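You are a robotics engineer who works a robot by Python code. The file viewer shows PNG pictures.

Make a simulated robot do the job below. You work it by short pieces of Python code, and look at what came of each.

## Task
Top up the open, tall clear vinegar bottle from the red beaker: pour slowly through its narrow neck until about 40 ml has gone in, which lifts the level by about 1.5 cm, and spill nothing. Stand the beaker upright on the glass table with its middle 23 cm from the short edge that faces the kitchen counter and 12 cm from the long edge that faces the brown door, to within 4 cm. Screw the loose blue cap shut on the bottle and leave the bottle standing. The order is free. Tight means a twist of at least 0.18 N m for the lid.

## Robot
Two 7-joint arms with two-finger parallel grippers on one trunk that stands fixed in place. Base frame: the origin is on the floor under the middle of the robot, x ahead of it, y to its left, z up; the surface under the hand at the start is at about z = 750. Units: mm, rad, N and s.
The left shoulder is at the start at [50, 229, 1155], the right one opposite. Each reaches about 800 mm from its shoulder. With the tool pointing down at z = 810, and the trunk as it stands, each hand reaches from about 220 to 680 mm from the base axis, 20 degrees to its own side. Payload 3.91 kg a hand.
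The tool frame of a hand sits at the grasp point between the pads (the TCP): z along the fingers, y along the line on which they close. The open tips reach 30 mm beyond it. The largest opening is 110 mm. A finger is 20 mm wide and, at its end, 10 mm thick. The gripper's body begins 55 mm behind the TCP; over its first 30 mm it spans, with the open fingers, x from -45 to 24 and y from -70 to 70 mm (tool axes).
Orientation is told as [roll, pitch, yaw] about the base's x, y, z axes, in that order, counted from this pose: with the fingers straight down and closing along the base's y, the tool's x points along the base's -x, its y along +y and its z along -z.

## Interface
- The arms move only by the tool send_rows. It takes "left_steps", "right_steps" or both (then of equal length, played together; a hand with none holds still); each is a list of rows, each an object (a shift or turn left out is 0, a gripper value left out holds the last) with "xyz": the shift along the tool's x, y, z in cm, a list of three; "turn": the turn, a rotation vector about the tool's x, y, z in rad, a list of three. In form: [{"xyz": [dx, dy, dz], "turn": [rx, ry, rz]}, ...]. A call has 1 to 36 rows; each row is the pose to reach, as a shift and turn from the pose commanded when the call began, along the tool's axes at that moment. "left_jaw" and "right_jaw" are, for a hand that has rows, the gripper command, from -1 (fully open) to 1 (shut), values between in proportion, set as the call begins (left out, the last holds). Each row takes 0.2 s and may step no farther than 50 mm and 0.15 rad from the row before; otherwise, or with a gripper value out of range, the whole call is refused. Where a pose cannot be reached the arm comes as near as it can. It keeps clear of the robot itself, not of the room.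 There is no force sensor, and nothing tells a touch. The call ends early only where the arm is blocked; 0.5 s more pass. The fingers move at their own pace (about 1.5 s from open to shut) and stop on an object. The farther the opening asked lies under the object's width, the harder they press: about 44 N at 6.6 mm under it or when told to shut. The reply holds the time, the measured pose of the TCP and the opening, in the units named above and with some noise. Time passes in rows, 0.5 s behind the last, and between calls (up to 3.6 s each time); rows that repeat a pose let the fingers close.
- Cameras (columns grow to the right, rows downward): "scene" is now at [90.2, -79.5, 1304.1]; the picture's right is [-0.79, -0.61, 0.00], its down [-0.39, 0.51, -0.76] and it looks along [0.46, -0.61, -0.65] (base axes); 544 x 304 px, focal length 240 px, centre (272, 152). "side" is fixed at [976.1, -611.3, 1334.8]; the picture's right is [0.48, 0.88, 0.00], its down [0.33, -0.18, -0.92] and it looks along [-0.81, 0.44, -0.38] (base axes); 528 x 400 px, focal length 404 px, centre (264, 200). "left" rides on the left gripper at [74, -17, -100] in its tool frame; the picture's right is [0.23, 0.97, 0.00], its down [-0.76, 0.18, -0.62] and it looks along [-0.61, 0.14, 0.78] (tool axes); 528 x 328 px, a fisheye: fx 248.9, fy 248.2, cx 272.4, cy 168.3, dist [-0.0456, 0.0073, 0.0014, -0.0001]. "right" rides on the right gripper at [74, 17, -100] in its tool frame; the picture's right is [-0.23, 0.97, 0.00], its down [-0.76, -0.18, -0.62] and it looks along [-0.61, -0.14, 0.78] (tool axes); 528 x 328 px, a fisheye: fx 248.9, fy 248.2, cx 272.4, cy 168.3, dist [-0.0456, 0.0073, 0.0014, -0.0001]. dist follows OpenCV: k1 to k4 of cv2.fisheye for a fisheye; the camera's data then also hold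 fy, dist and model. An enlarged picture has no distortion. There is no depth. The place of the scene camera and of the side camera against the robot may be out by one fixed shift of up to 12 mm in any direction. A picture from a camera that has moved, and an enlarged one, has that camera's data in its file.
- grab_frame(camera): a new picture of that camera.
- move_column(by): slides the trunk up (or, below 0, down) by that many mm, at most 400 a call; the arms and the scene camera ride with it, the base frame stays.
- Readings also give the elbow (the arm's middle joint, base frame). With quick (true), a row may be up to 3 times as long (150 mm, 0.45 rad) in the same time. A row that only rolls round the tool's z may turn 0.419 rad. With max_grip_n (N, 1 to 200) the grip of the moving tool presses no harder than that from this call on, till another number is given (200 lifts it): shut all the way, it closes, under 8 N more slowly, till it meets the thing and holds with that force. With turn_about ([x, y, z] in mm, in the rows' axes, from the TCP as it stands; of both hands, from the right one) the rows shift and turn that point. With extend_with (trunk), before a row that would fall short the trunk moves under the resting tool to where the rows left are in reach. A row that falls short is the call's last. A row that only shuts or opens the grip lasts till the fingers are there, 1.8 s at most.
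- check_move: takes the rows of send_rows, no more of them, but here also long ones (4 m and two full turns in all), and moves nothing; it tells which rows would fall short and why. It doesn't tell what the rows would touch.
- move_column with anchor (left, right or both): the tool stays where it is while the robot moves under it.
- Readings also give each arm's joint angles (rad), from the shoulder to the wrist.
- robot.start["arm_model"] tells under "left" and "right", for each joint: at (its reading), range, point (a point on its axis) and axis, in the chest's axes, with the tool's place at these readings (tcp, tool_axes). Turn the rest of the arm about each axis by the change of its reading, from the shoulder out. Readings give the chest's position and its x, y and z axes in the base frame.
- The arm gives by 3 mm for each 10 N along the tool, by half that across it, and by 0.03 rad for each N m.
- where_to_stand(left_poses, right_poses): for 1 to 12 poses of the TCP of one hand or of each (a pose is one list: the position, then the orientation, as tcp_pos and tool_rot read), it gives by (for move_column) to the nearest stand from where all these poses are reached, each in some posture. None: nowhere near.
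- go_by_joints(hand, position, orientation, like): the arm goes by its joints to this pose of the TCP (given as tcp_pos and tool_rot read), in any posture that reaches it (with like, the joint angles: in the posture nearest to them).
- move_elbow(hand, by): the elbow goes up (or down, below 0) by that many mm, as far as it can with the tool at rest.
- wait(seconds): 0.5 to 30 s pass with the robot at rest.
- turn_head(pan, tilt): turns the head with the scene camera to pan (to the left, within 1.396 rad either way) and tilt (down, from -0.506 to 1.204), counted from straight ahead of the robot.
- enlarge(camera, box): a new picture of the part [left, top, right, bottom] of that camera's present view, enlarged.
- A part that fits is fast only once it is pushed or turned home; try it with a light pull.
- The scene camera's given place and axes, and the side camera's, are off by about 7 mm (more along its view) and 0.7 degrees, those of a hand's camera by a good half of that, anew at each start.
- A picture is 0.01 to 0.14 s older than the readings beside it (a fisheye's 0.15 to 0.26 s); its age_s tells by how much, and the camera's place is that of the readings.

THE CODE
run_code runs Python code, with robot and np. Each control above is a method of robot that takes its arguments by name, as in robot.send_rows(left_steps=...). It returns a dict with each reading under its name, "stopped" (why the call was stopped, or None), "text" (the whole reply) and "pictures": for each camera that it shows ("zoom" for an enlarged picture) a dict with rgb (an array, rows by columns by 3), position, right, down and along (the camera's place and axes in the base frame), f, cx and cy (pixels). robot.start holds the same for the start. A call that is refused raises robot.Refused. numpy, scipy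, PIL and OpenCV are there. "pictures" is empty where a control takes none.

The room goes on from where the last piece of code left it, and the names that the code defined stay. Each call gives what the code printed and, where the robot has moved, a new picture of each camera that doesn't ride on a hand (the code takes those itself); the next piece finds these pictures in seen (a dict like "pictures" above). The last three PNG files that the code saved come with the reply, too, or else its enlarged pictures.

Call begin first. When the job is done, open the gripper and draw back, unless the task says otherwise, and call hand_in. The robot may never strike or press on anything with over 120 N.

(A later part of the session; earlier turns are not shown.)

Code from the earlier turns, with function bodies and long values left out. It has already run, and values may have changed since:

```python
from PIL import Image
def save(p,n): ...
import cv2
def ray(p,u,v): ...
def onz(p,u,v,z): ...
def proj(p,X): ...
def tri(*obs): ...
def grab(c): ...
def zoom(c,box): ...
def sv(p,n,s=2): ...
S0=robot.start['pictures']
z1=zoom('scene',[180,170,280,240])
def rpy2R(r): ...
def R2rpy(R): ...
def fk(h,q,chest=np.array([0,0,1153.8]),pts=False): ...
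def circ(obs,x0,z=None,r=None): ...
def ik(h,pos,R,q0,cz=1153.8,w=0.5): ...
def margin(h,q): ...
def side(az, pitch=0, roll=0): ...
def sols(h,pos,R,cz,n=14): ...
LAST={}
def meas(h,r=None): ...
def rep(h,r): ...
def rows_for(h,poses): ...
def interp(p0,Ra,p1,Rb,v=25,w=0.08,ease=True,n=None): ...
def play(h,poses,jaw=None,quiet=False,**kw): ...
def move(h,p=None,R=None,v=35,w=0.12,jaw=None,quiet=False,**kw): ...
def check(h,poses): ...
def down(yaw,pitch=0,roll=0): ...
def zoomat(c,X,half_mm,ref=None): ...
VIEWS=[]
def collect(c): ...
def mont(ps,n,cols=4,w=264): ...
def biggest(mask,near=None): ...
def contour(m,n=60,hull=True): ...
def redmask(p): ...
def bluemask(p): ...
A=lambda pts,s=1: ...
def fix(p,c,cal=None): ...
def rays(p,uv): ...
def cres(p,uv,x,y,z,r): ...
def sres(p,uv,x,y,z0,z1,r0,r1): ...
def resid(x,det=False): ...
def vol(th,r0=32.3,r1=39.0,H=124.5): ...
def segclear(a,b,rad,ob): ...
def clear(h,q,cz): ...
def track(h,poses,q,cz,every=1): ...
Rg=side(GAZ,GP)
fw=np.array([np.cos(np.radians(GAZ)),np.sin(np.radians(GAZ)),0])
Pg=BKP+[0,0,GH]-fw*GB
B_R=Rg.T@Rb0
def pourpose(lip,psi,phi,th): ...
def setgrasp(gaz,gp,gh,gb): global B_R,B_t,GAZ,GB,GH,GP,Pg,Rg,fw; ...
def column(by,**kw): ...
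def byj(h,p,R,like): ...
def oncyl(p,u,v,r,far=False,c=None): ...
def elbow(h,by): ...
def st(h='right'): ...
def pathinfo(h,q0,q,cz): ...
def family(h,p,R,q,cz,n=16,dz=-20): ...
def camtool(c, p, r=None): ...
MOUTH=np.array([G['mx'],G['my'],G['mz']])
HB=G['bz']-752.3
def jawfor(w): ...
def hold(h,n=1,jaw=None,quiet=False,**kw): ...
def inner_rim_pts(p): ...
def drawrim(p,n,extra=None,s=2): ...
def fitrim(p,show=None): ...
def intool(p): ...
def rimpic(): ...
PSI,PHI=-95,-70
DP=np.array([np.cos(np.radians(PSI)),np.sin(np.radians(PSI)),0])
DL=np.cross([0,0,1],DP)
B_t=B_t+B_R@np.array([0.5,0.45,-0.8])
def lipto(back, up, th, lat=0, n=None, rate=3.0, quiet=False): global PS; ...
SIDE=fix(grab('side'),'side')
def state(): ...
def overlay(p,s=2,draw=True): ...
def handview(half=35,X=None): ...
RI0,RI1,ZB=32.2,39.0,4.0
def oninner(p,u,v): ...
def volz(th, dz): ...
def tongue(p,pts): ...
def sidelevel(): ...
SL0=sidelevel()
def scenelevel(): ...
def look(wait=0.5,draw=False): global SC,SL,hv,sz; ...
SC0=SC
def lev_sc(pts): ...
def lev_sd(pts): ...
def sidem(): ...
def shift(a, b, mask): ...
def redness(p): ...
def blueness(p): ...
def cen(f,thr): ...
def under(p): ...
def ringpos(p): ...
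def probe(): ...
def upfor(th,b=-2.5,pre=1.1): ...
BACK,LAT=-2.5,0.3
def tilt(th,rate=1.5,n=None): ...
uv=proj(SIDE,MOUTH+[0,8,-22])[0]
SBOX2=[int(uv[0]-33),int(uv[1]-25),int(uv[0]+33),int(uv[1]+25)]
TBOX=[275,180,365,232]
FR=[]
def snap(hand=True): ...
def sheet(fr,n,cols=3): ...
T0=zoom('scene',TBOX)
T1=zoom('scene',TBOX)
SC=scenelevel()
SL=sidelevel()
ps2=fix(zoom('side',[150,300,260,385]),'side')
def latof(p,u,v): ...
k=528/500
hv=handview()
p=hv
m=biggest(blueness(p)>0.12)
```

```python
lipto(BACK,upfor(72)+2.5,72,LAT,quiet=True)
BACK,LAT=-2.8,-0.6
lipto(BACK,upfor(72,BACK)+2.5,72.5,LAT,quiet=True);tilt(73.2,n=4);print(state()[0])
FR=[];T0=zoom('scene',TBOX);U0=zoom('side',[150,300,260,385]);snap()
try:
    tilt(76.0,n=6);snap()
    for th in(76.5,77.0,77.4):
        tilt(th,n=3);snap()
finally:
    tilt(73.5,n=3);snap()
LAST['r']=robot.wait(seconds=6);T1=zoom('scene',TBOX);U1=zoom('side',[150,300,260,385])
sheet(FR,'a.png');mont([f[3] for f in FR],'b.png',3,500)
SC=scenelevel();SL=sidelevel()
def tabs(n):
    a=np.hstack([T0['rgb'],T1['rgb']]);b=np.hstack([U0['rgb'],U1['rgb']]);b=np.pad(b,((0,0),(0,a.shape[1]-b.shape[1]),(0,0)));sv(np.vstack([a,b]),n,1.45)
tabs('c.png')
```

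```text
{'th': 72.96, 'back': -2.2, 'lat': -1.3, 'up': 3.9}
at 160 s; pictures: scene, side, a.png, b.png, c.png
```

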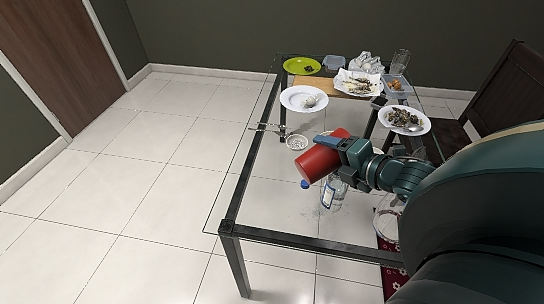

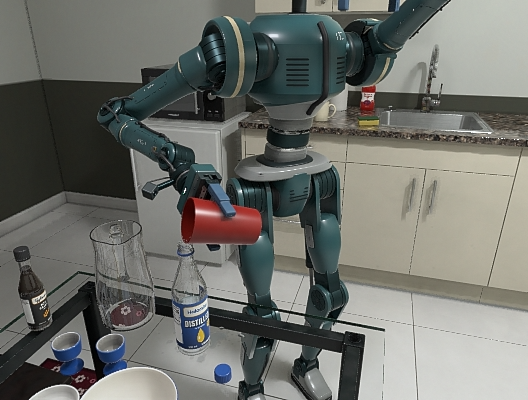

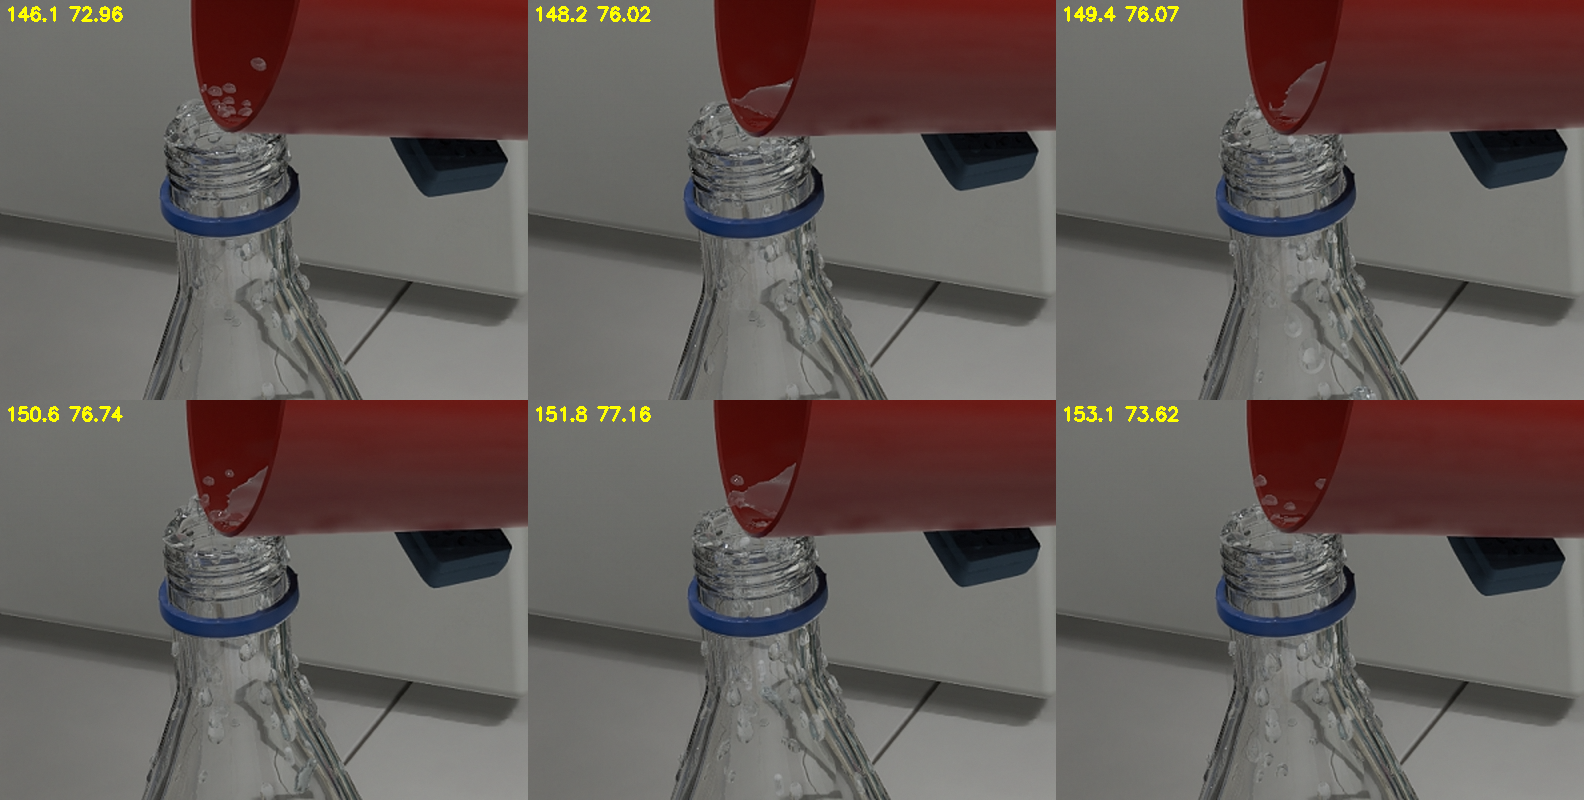

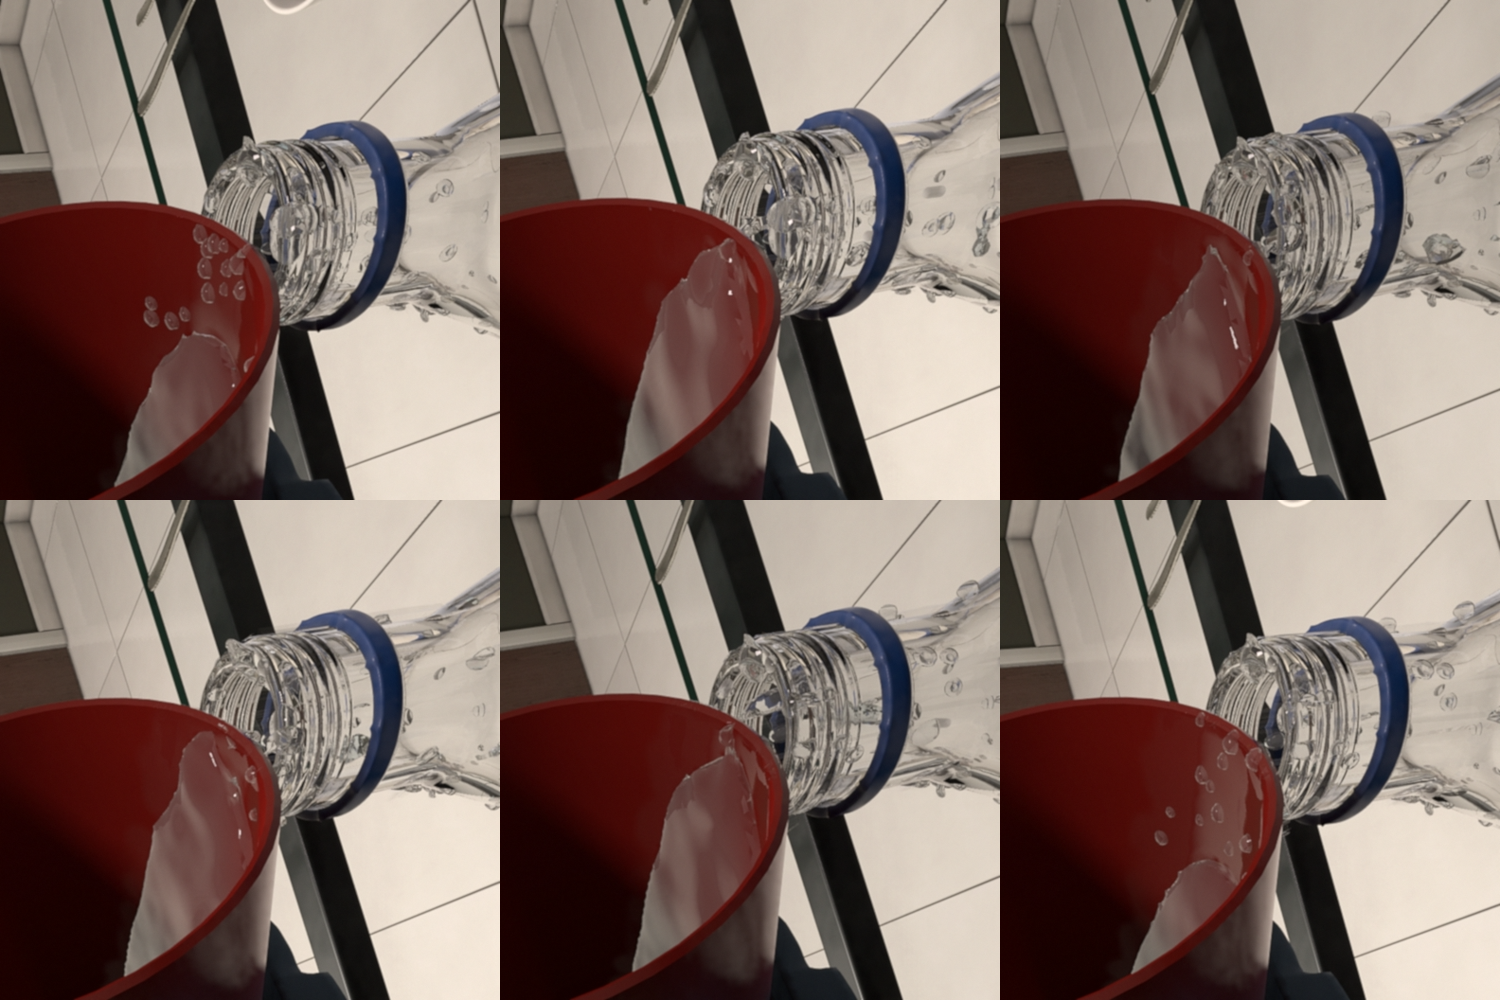

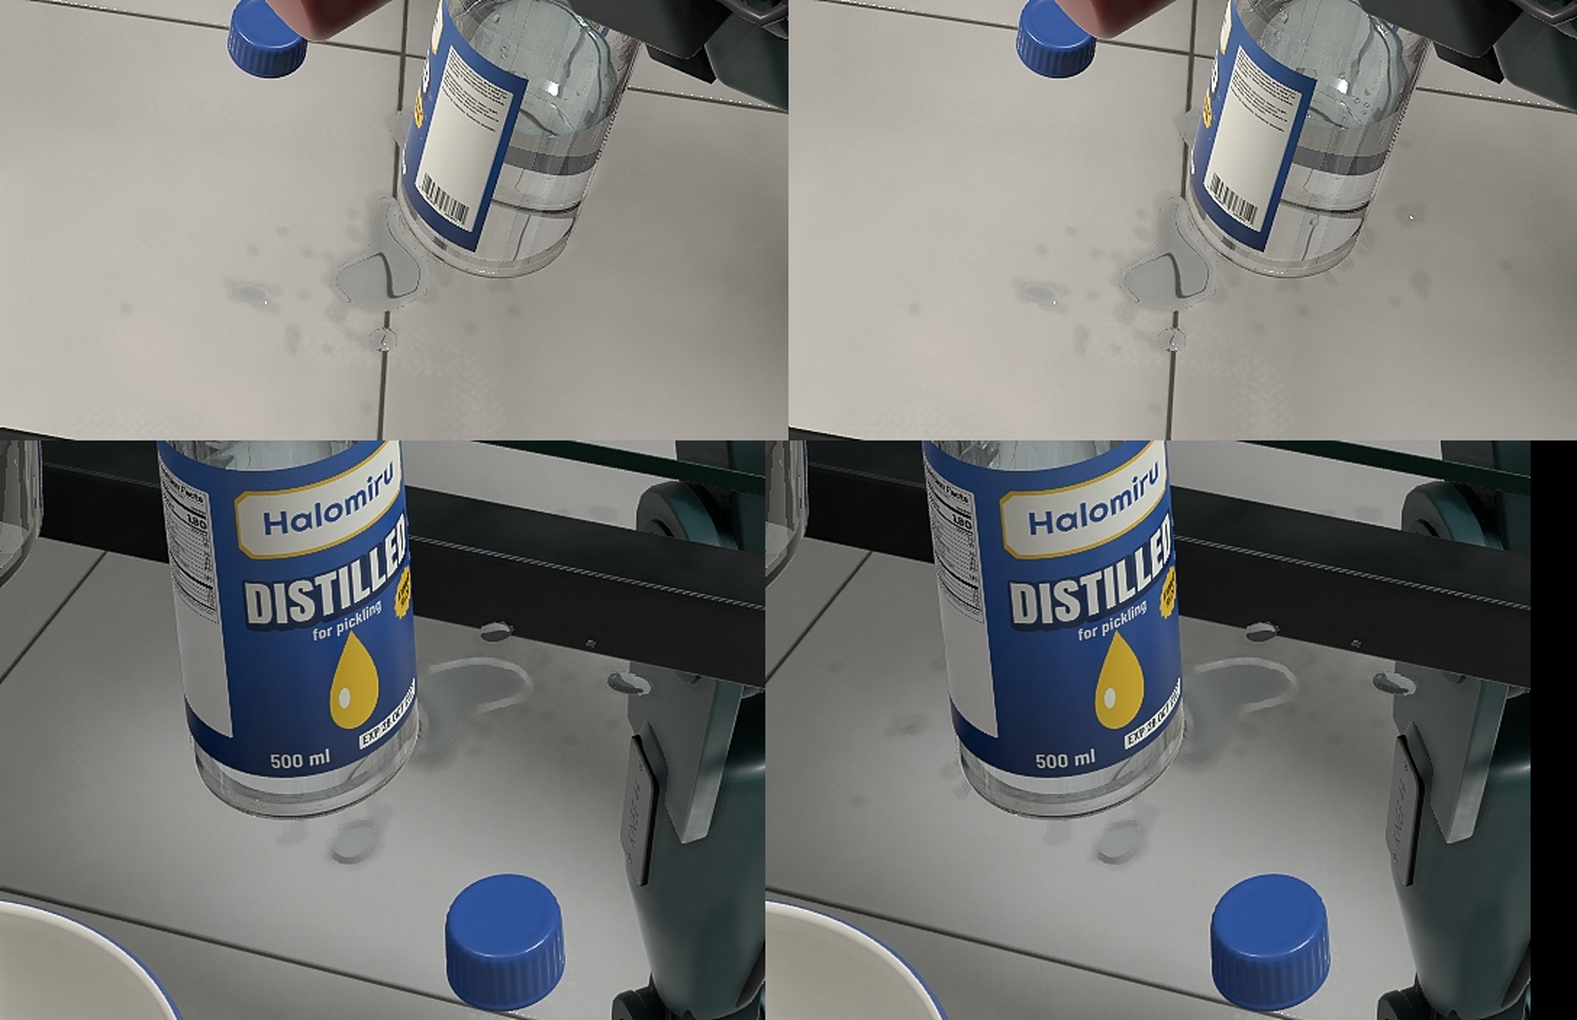

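```python
SC=scenelevel();SL=sidelevel()
sv(np.vstack([SC0['rgb'],SC['rgb']]),'a.png');sv(np.hstack([SL0['rgb'],SL['rgb']]),'b.png',1.5);print(state()[0])
```

```text
{'th': 73.73, 'back': -3.1, 'lat': -1.2, 'up': 2.9}
at 160 s; pictures: a.png, b.png
```

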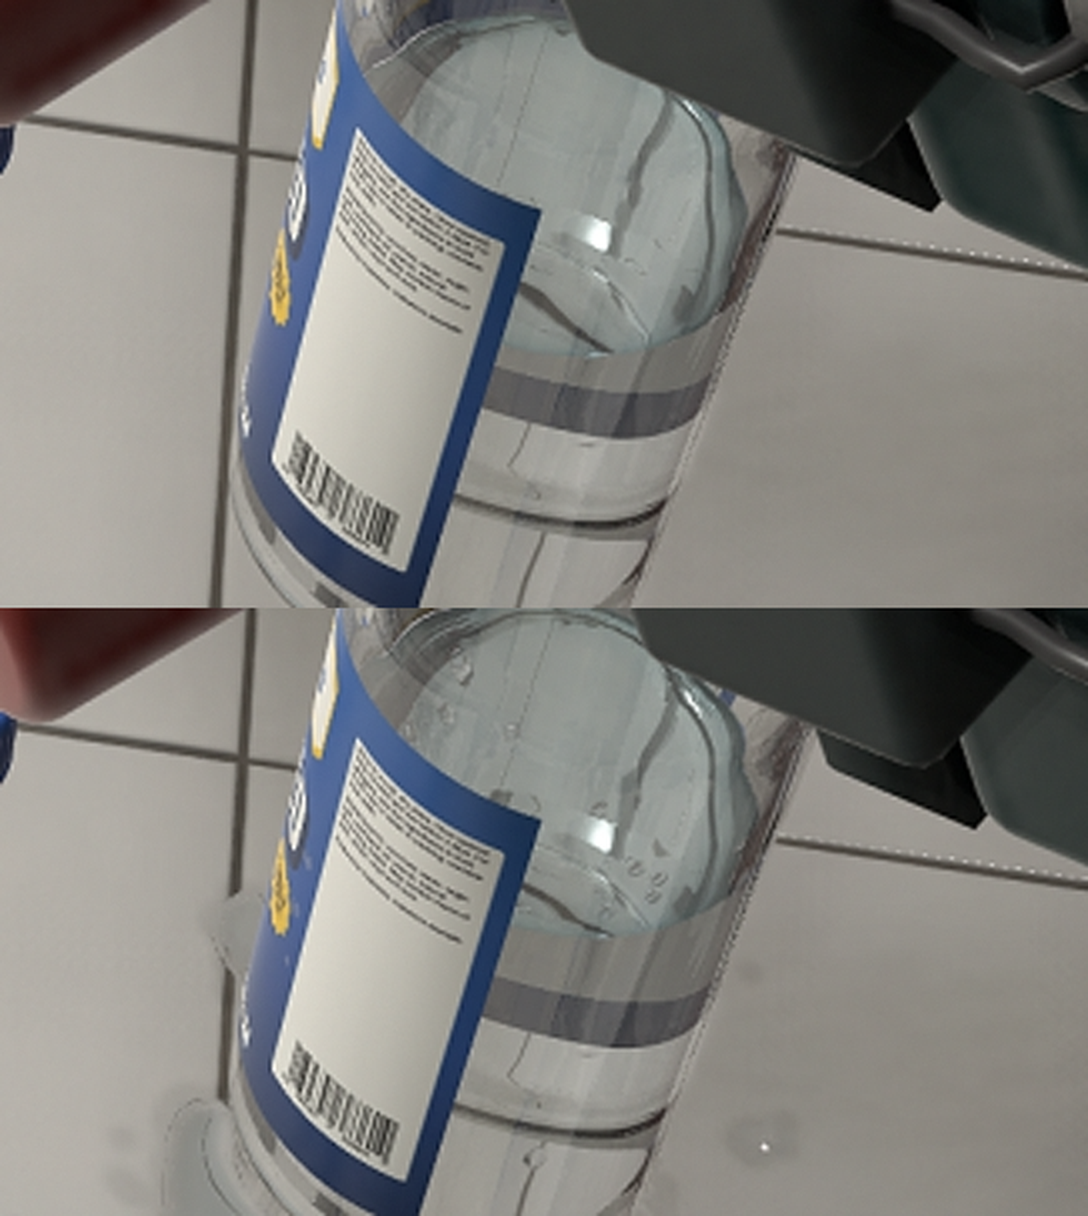

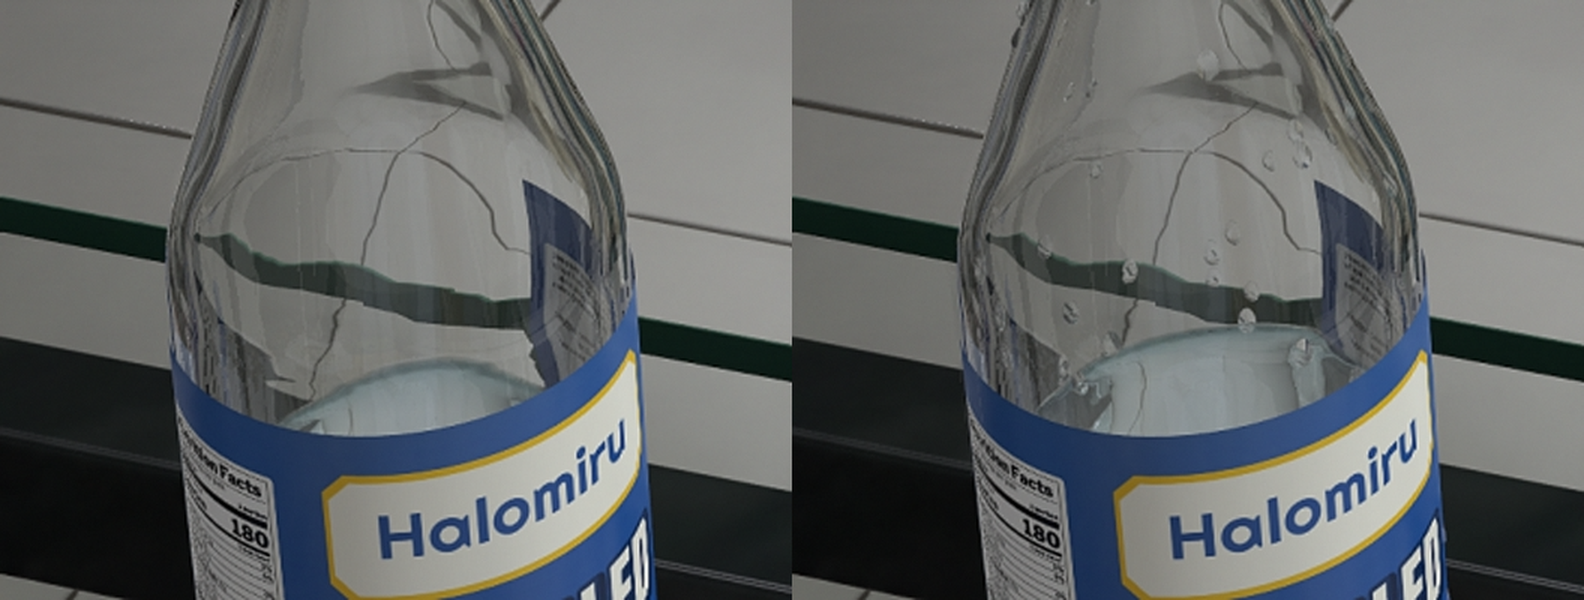

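```python
print(lev_sc([(580,329),(510,321)]),oncyl(SC,541/2,212/2,32)[2],lev_sd([(1240,326),(1160,341)]))
lipto(BACK,upfor(73.5,BACK)+2.5,73.5,LAT,quiet=True)
BACK,LAT=-1.5,-0.2
lipto(BACK,upfor(74,BACK)+2.5,74,LAT,quiet=True);tilt(74.8,n=4);print(state()[0])
FR=[];T0=zoom('scene',TBOX);U0=zoom('side',[150,300,260,385]);snap()
def pp(th):return pourpose(MOUTH-DP*BACK+DL*LAT+[0,0,upfor(th,BACK)],PSI,PHI,th)
try:
    ths=list(np.linspace(74.8,77.6,7)[1:])+list(np.linspace(77.6,78.8,13)[1:])
    PS=[BACK,upfor(ths[-1],BACK),ths[-1],LAT];play('right',[pp(t) for t in ths],quiet=True);snap()
    tilt(80.1,n=12);snap()
finally:
    tilt(76,n=4);snap()
LAST['r']=robot.wait(seconds=7);T1=zoom('scene',TBOX);U1=zoom('side',[150,300,260,385])
SC=scenelevel();SL=sidelevel()
sheet(FR,'a.png',2);sv(np.vstack([SC0['rgb'],SC['rgb']]),'b.png');tabs('c.png')
```

```text
[845.3, 844.8] 874.0963191021444 [849.4, 848.0]
{'th': 74.71, 'back': -2.2, 'lat': 0.3, 'up': 1.9}
at 178 s; pictures: scene, side, a.png, b.png, c.png
```

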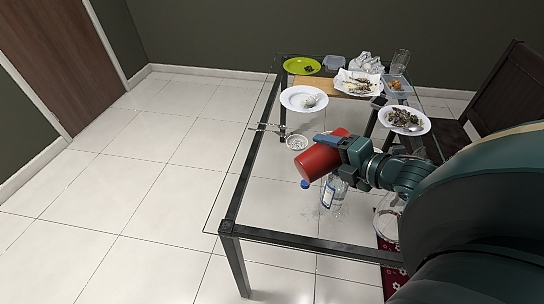

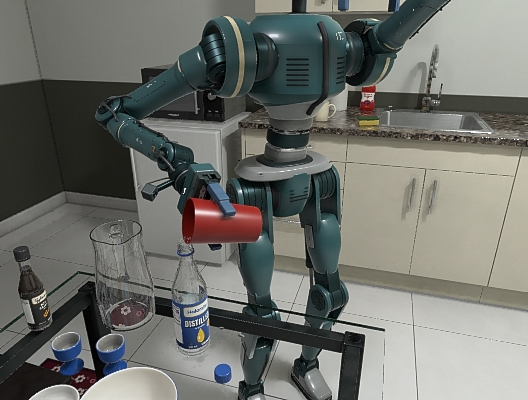

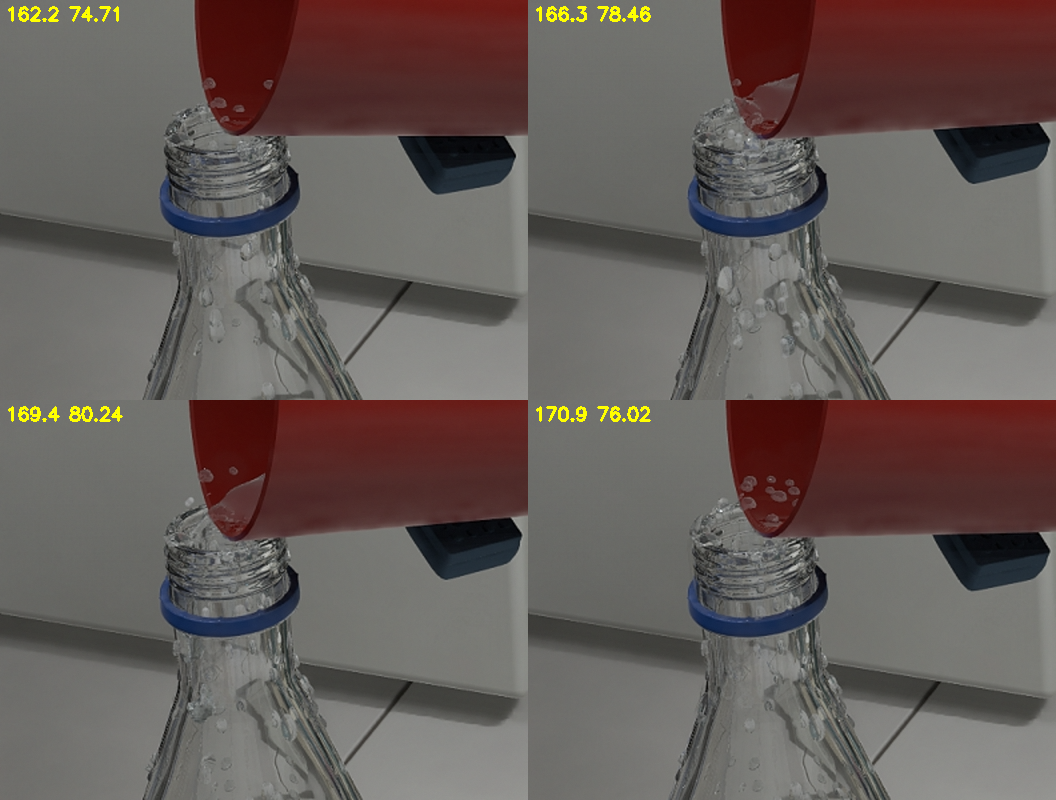

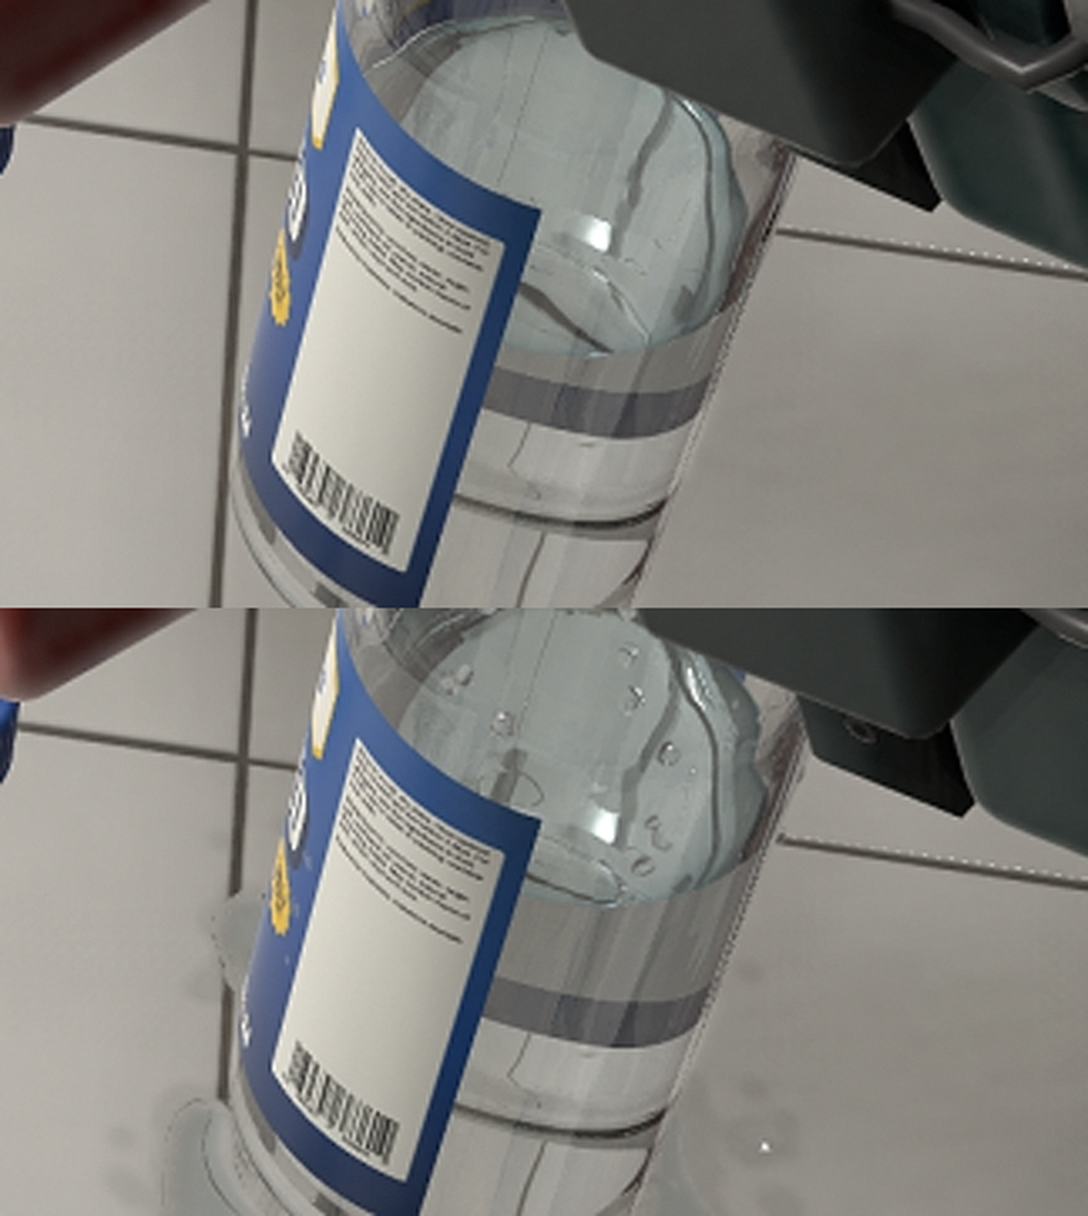

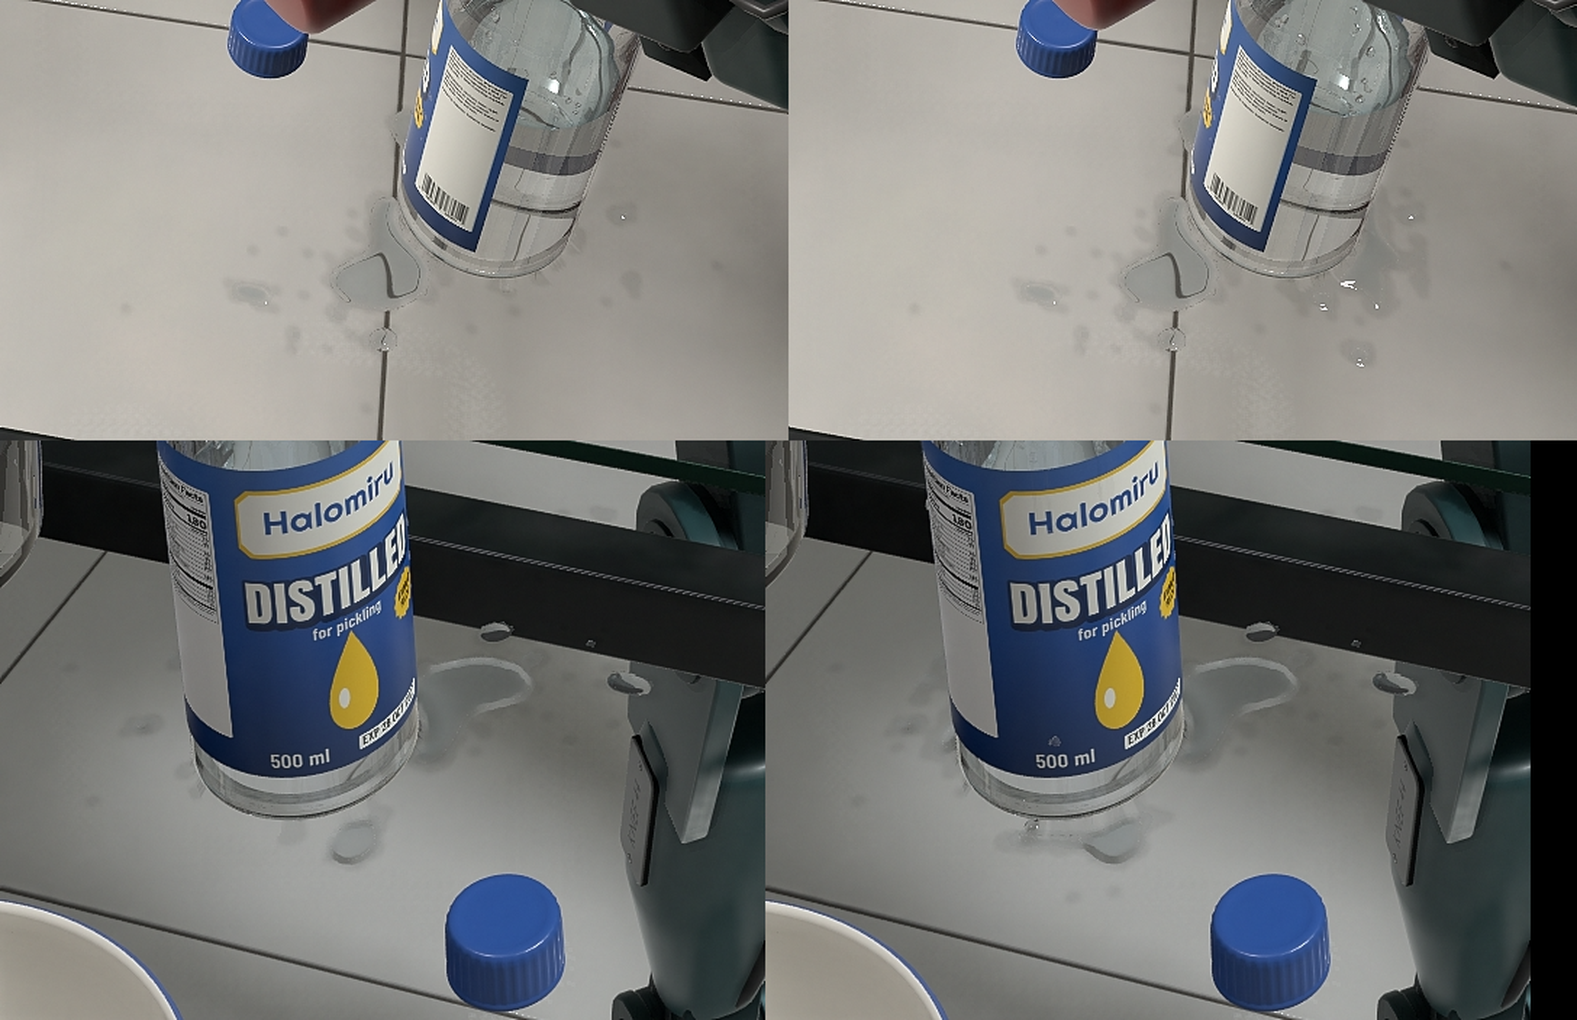

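```python
print(lev_sc([(590,298),(520,290),(650,295)]),'start 838.6 838.6')
sv(np.hstack([SL0['rgb'],SL['rgb']]),'a.png',1.5)
im=SC['rgb'].astype(float);im0=SC0['rgb'].astype(float)
for nm,I,P in(('start',im0,SC0),('now',im,SC)):
    out=[]
    for az in(135,142,150):
        zs=np.arange(832,860,0.1);X=np.stack([np.full(len(zs),MOUTH[0]+29.1*np.cos(np.radians(az))),np.full(len(zs),MOUTH[1]+29.1*np.sin(np.radians(az))),zs],1)
        uv=proj(P,X);f=cv2.GaussianBlur(I[...,2]+I[...,1]-2*I[...,0],(0,0),1.5)
        from scipy.ndimage import map_coordinates
        v=map_coordinates(f,[uv[:,1]-.5,uv[:,0]-.5],order=1);out.append(zs[np.argmax(np.gradient(v))].round(1))
    print(nm,out)
```

```text
[852.7, 852.2, 851.7] start 838.6 838.6
start [np.float64(838.2), np.float64(838.1), np.float64(837.6)]
now [np.float64(852.7), np.float64(852.0), np.float64(851.8)]
at 178 s; pictures: a.png
```

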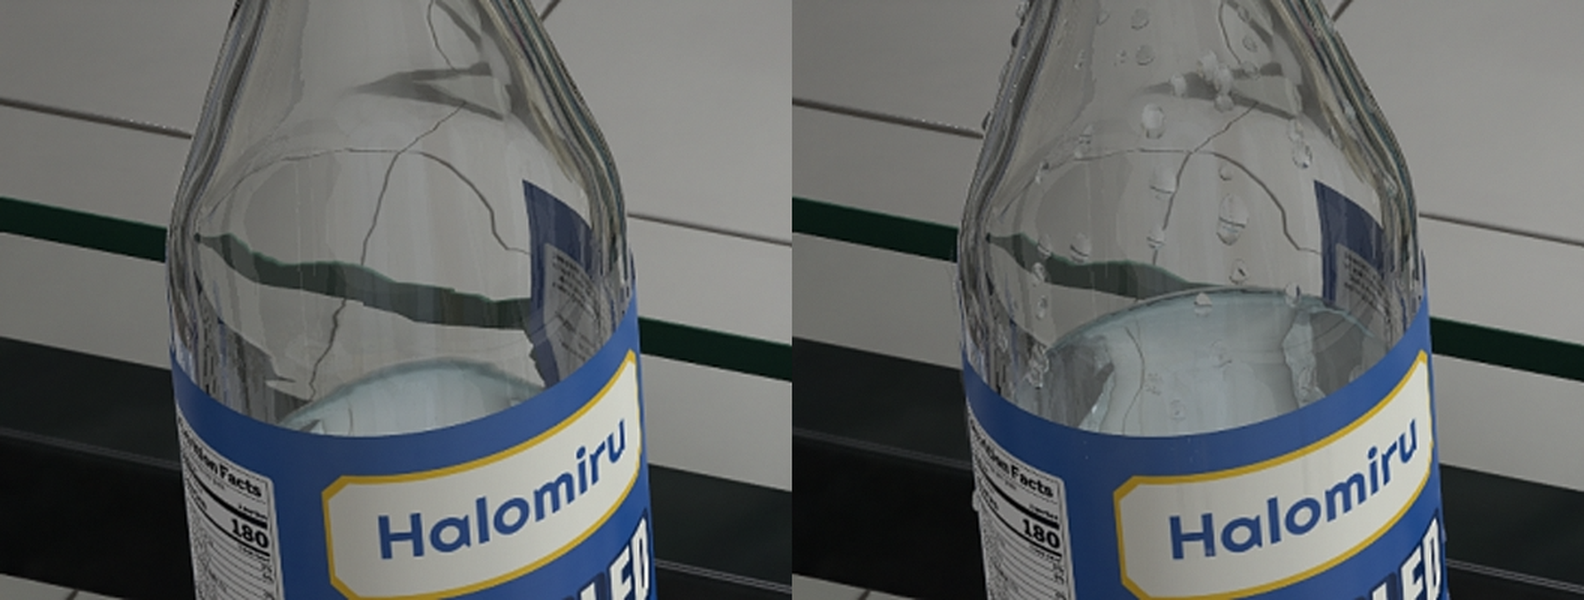

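```python
lipto(-1.5,7,70,0,rate=3,quiet=True);lipto(0,16,60,0,rate=4,quiet=True)
for w_ in [pourpose(MOUTH+[5,12,25],PSI,PHI,52),pourpose(MOUTH+[25,40,25],PSI,PHI,38),pourpose(MOUTH+[45,75,20],PSI,PHI,15),(Pg+[10,5,100],Rg)]:
    move('right',*w_,v=12,w=0.05,quiet=True)
print(st())
sd0=fix(S0['side'],'side');sc0=fix(S0['scene'],'scene');rv0=fix(VIEWS[0]['full'],'right')
C1=np.mean([onz(fix(z1,'scene'),218/2,348/2,752),onz(sd0,385,329,752),onz(rv0,832/2,197/2,752)],0);print(C1)
e1=onz(sd0,78,272,752)-C1;e2=onz(sc0,192,68,752)-C1;e1/=np.linalg.norm(e1);e2/=np.linalg.norm(e2);print(e1,e2,e1@e2)
TGT=C1+e2*230+e1*120;print(TGT)
Pp=np.array([TGT[0],TGT[1],752.3])-Rg@B_t;print(Pp,Pg)
move('right',Pp+[0,0,45],Rg,v=15,w=0.05);print(st())
print(fitrim(rimpic()));sv(grab('right'),'a.png')
```

```text
{'jug': 120, 'handle': 109, 'bottle': 53, 'soy': 301, 'tab': 149}
[500.35262868 -64.93431621 752.        ]
[-0.70704166 -0.7071719   0.        ] [ 0.71803548 -0.6960065   0.        ] -0.0154847642212476
[ 580.65579045 -309.8764384   752.        ]
[ 575.4809194  -307.95987647  828.1       ] [ 435.77030832 -302.30590303  827.3       ]
right t 195.3 pos [ 576.  -308.5  873.5] err [ 0.5 -0.5  0.4] rerr [ 0.003 -0.001  0.005] open 75.6 q [0.185, 0.281, -0.368, 1.354, -0.993, -0.712, -1.67] elb [120.9, -305.4, 982.4] cz 1272.4  
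{'jug': 100, 'handle': 109, 'bottle': 95, 'soy': 310, 'tab': 95}
(array([-0.55, -0.03,  0.3 ]), 88, np.float64(0.11))
at 195 s; pictures: scene, side, a.png
```

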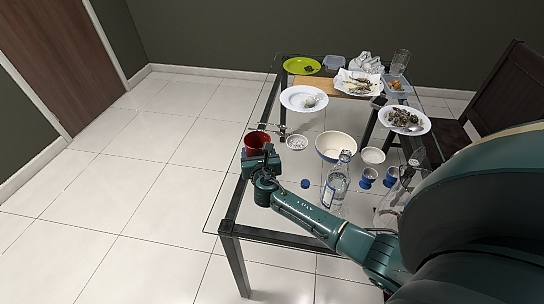

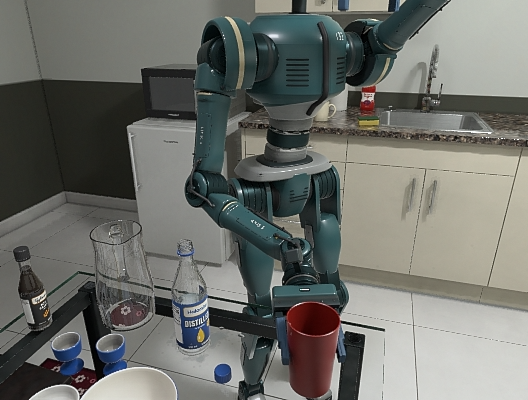

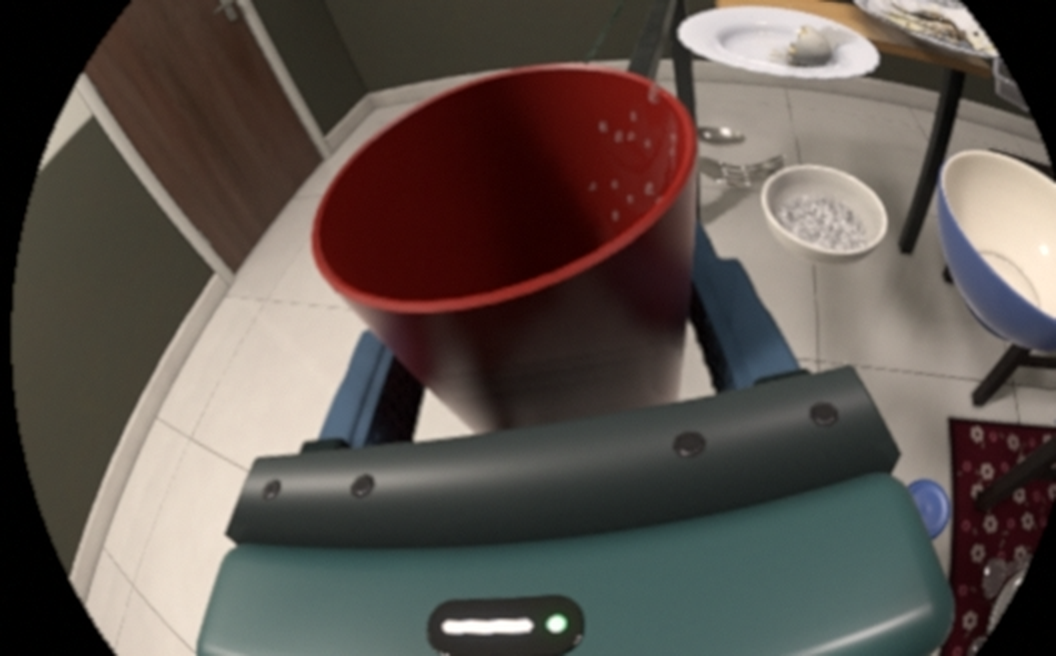

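```python
Pp[2]=826.8
move('right',Pp+[0,0,6],v=10,quiet=True);move('right',Pp,v=2)
hold('right',4,jaw=jawfor(86),quiet=True);hold('right',4,jaw=-1)
move('right',Pp-fw*40+[0,0,6],v=12,quiet=True);move('right',Pp-fw*95+[0,0,40],v=20,quiet=True)
move('right',Pp-fw*95+[0,0,140],v=30);print(st())
robot.wait(seconds=0.5)
g=fix(grab('right'),'right');sv(g,'a.png')
bz=fix(zoomat('right',np.array([TGT[0],TGT[1],880]),60,g),'right');c=contour(biggest(redmask(bz)));sv(bz,'b.png')
```

```text
right t 198.1 pos [ 575.9 -308.   827.7] err [ 0.4 -0.   0.9] rerr [ 0.002 -0.001  0.004] open 75.6 q [0.223, 0.244, -0.4, 1.145, -1.196, -0.661, -1.424] elb [133.6, -297.6, 980.3] cz 1272.4  
right t 200.7 pos [ 576.1 -307.7  827.9] err [0.6 0.3 1.1] rerr [ 0.002 -0.002  0.   ] open 109.5 q [0.225, 0.243, -0.4, 1.143, -1.196, -0.667, -1.424] elb [134.4, -296.1, 981.6] cz 1272.4  
right t 205.0 pos [ 487.  -267.8  966.3] err [-2.4  0.  -0.5] rerr [0.002 0.    0.   ] open 109.5 q [-0.052, 0.318, -0.375, 1.95, -0.829, -1.005, -1.998] elb [54.2, -318.9, 974.3] cz 1272.4  
{'jug': 120, 'handle': 107, 'bottle': 89, 'soy': 308, 'tab': 188}
at 205 s; pictures: scene, side, a.png, b.png
```

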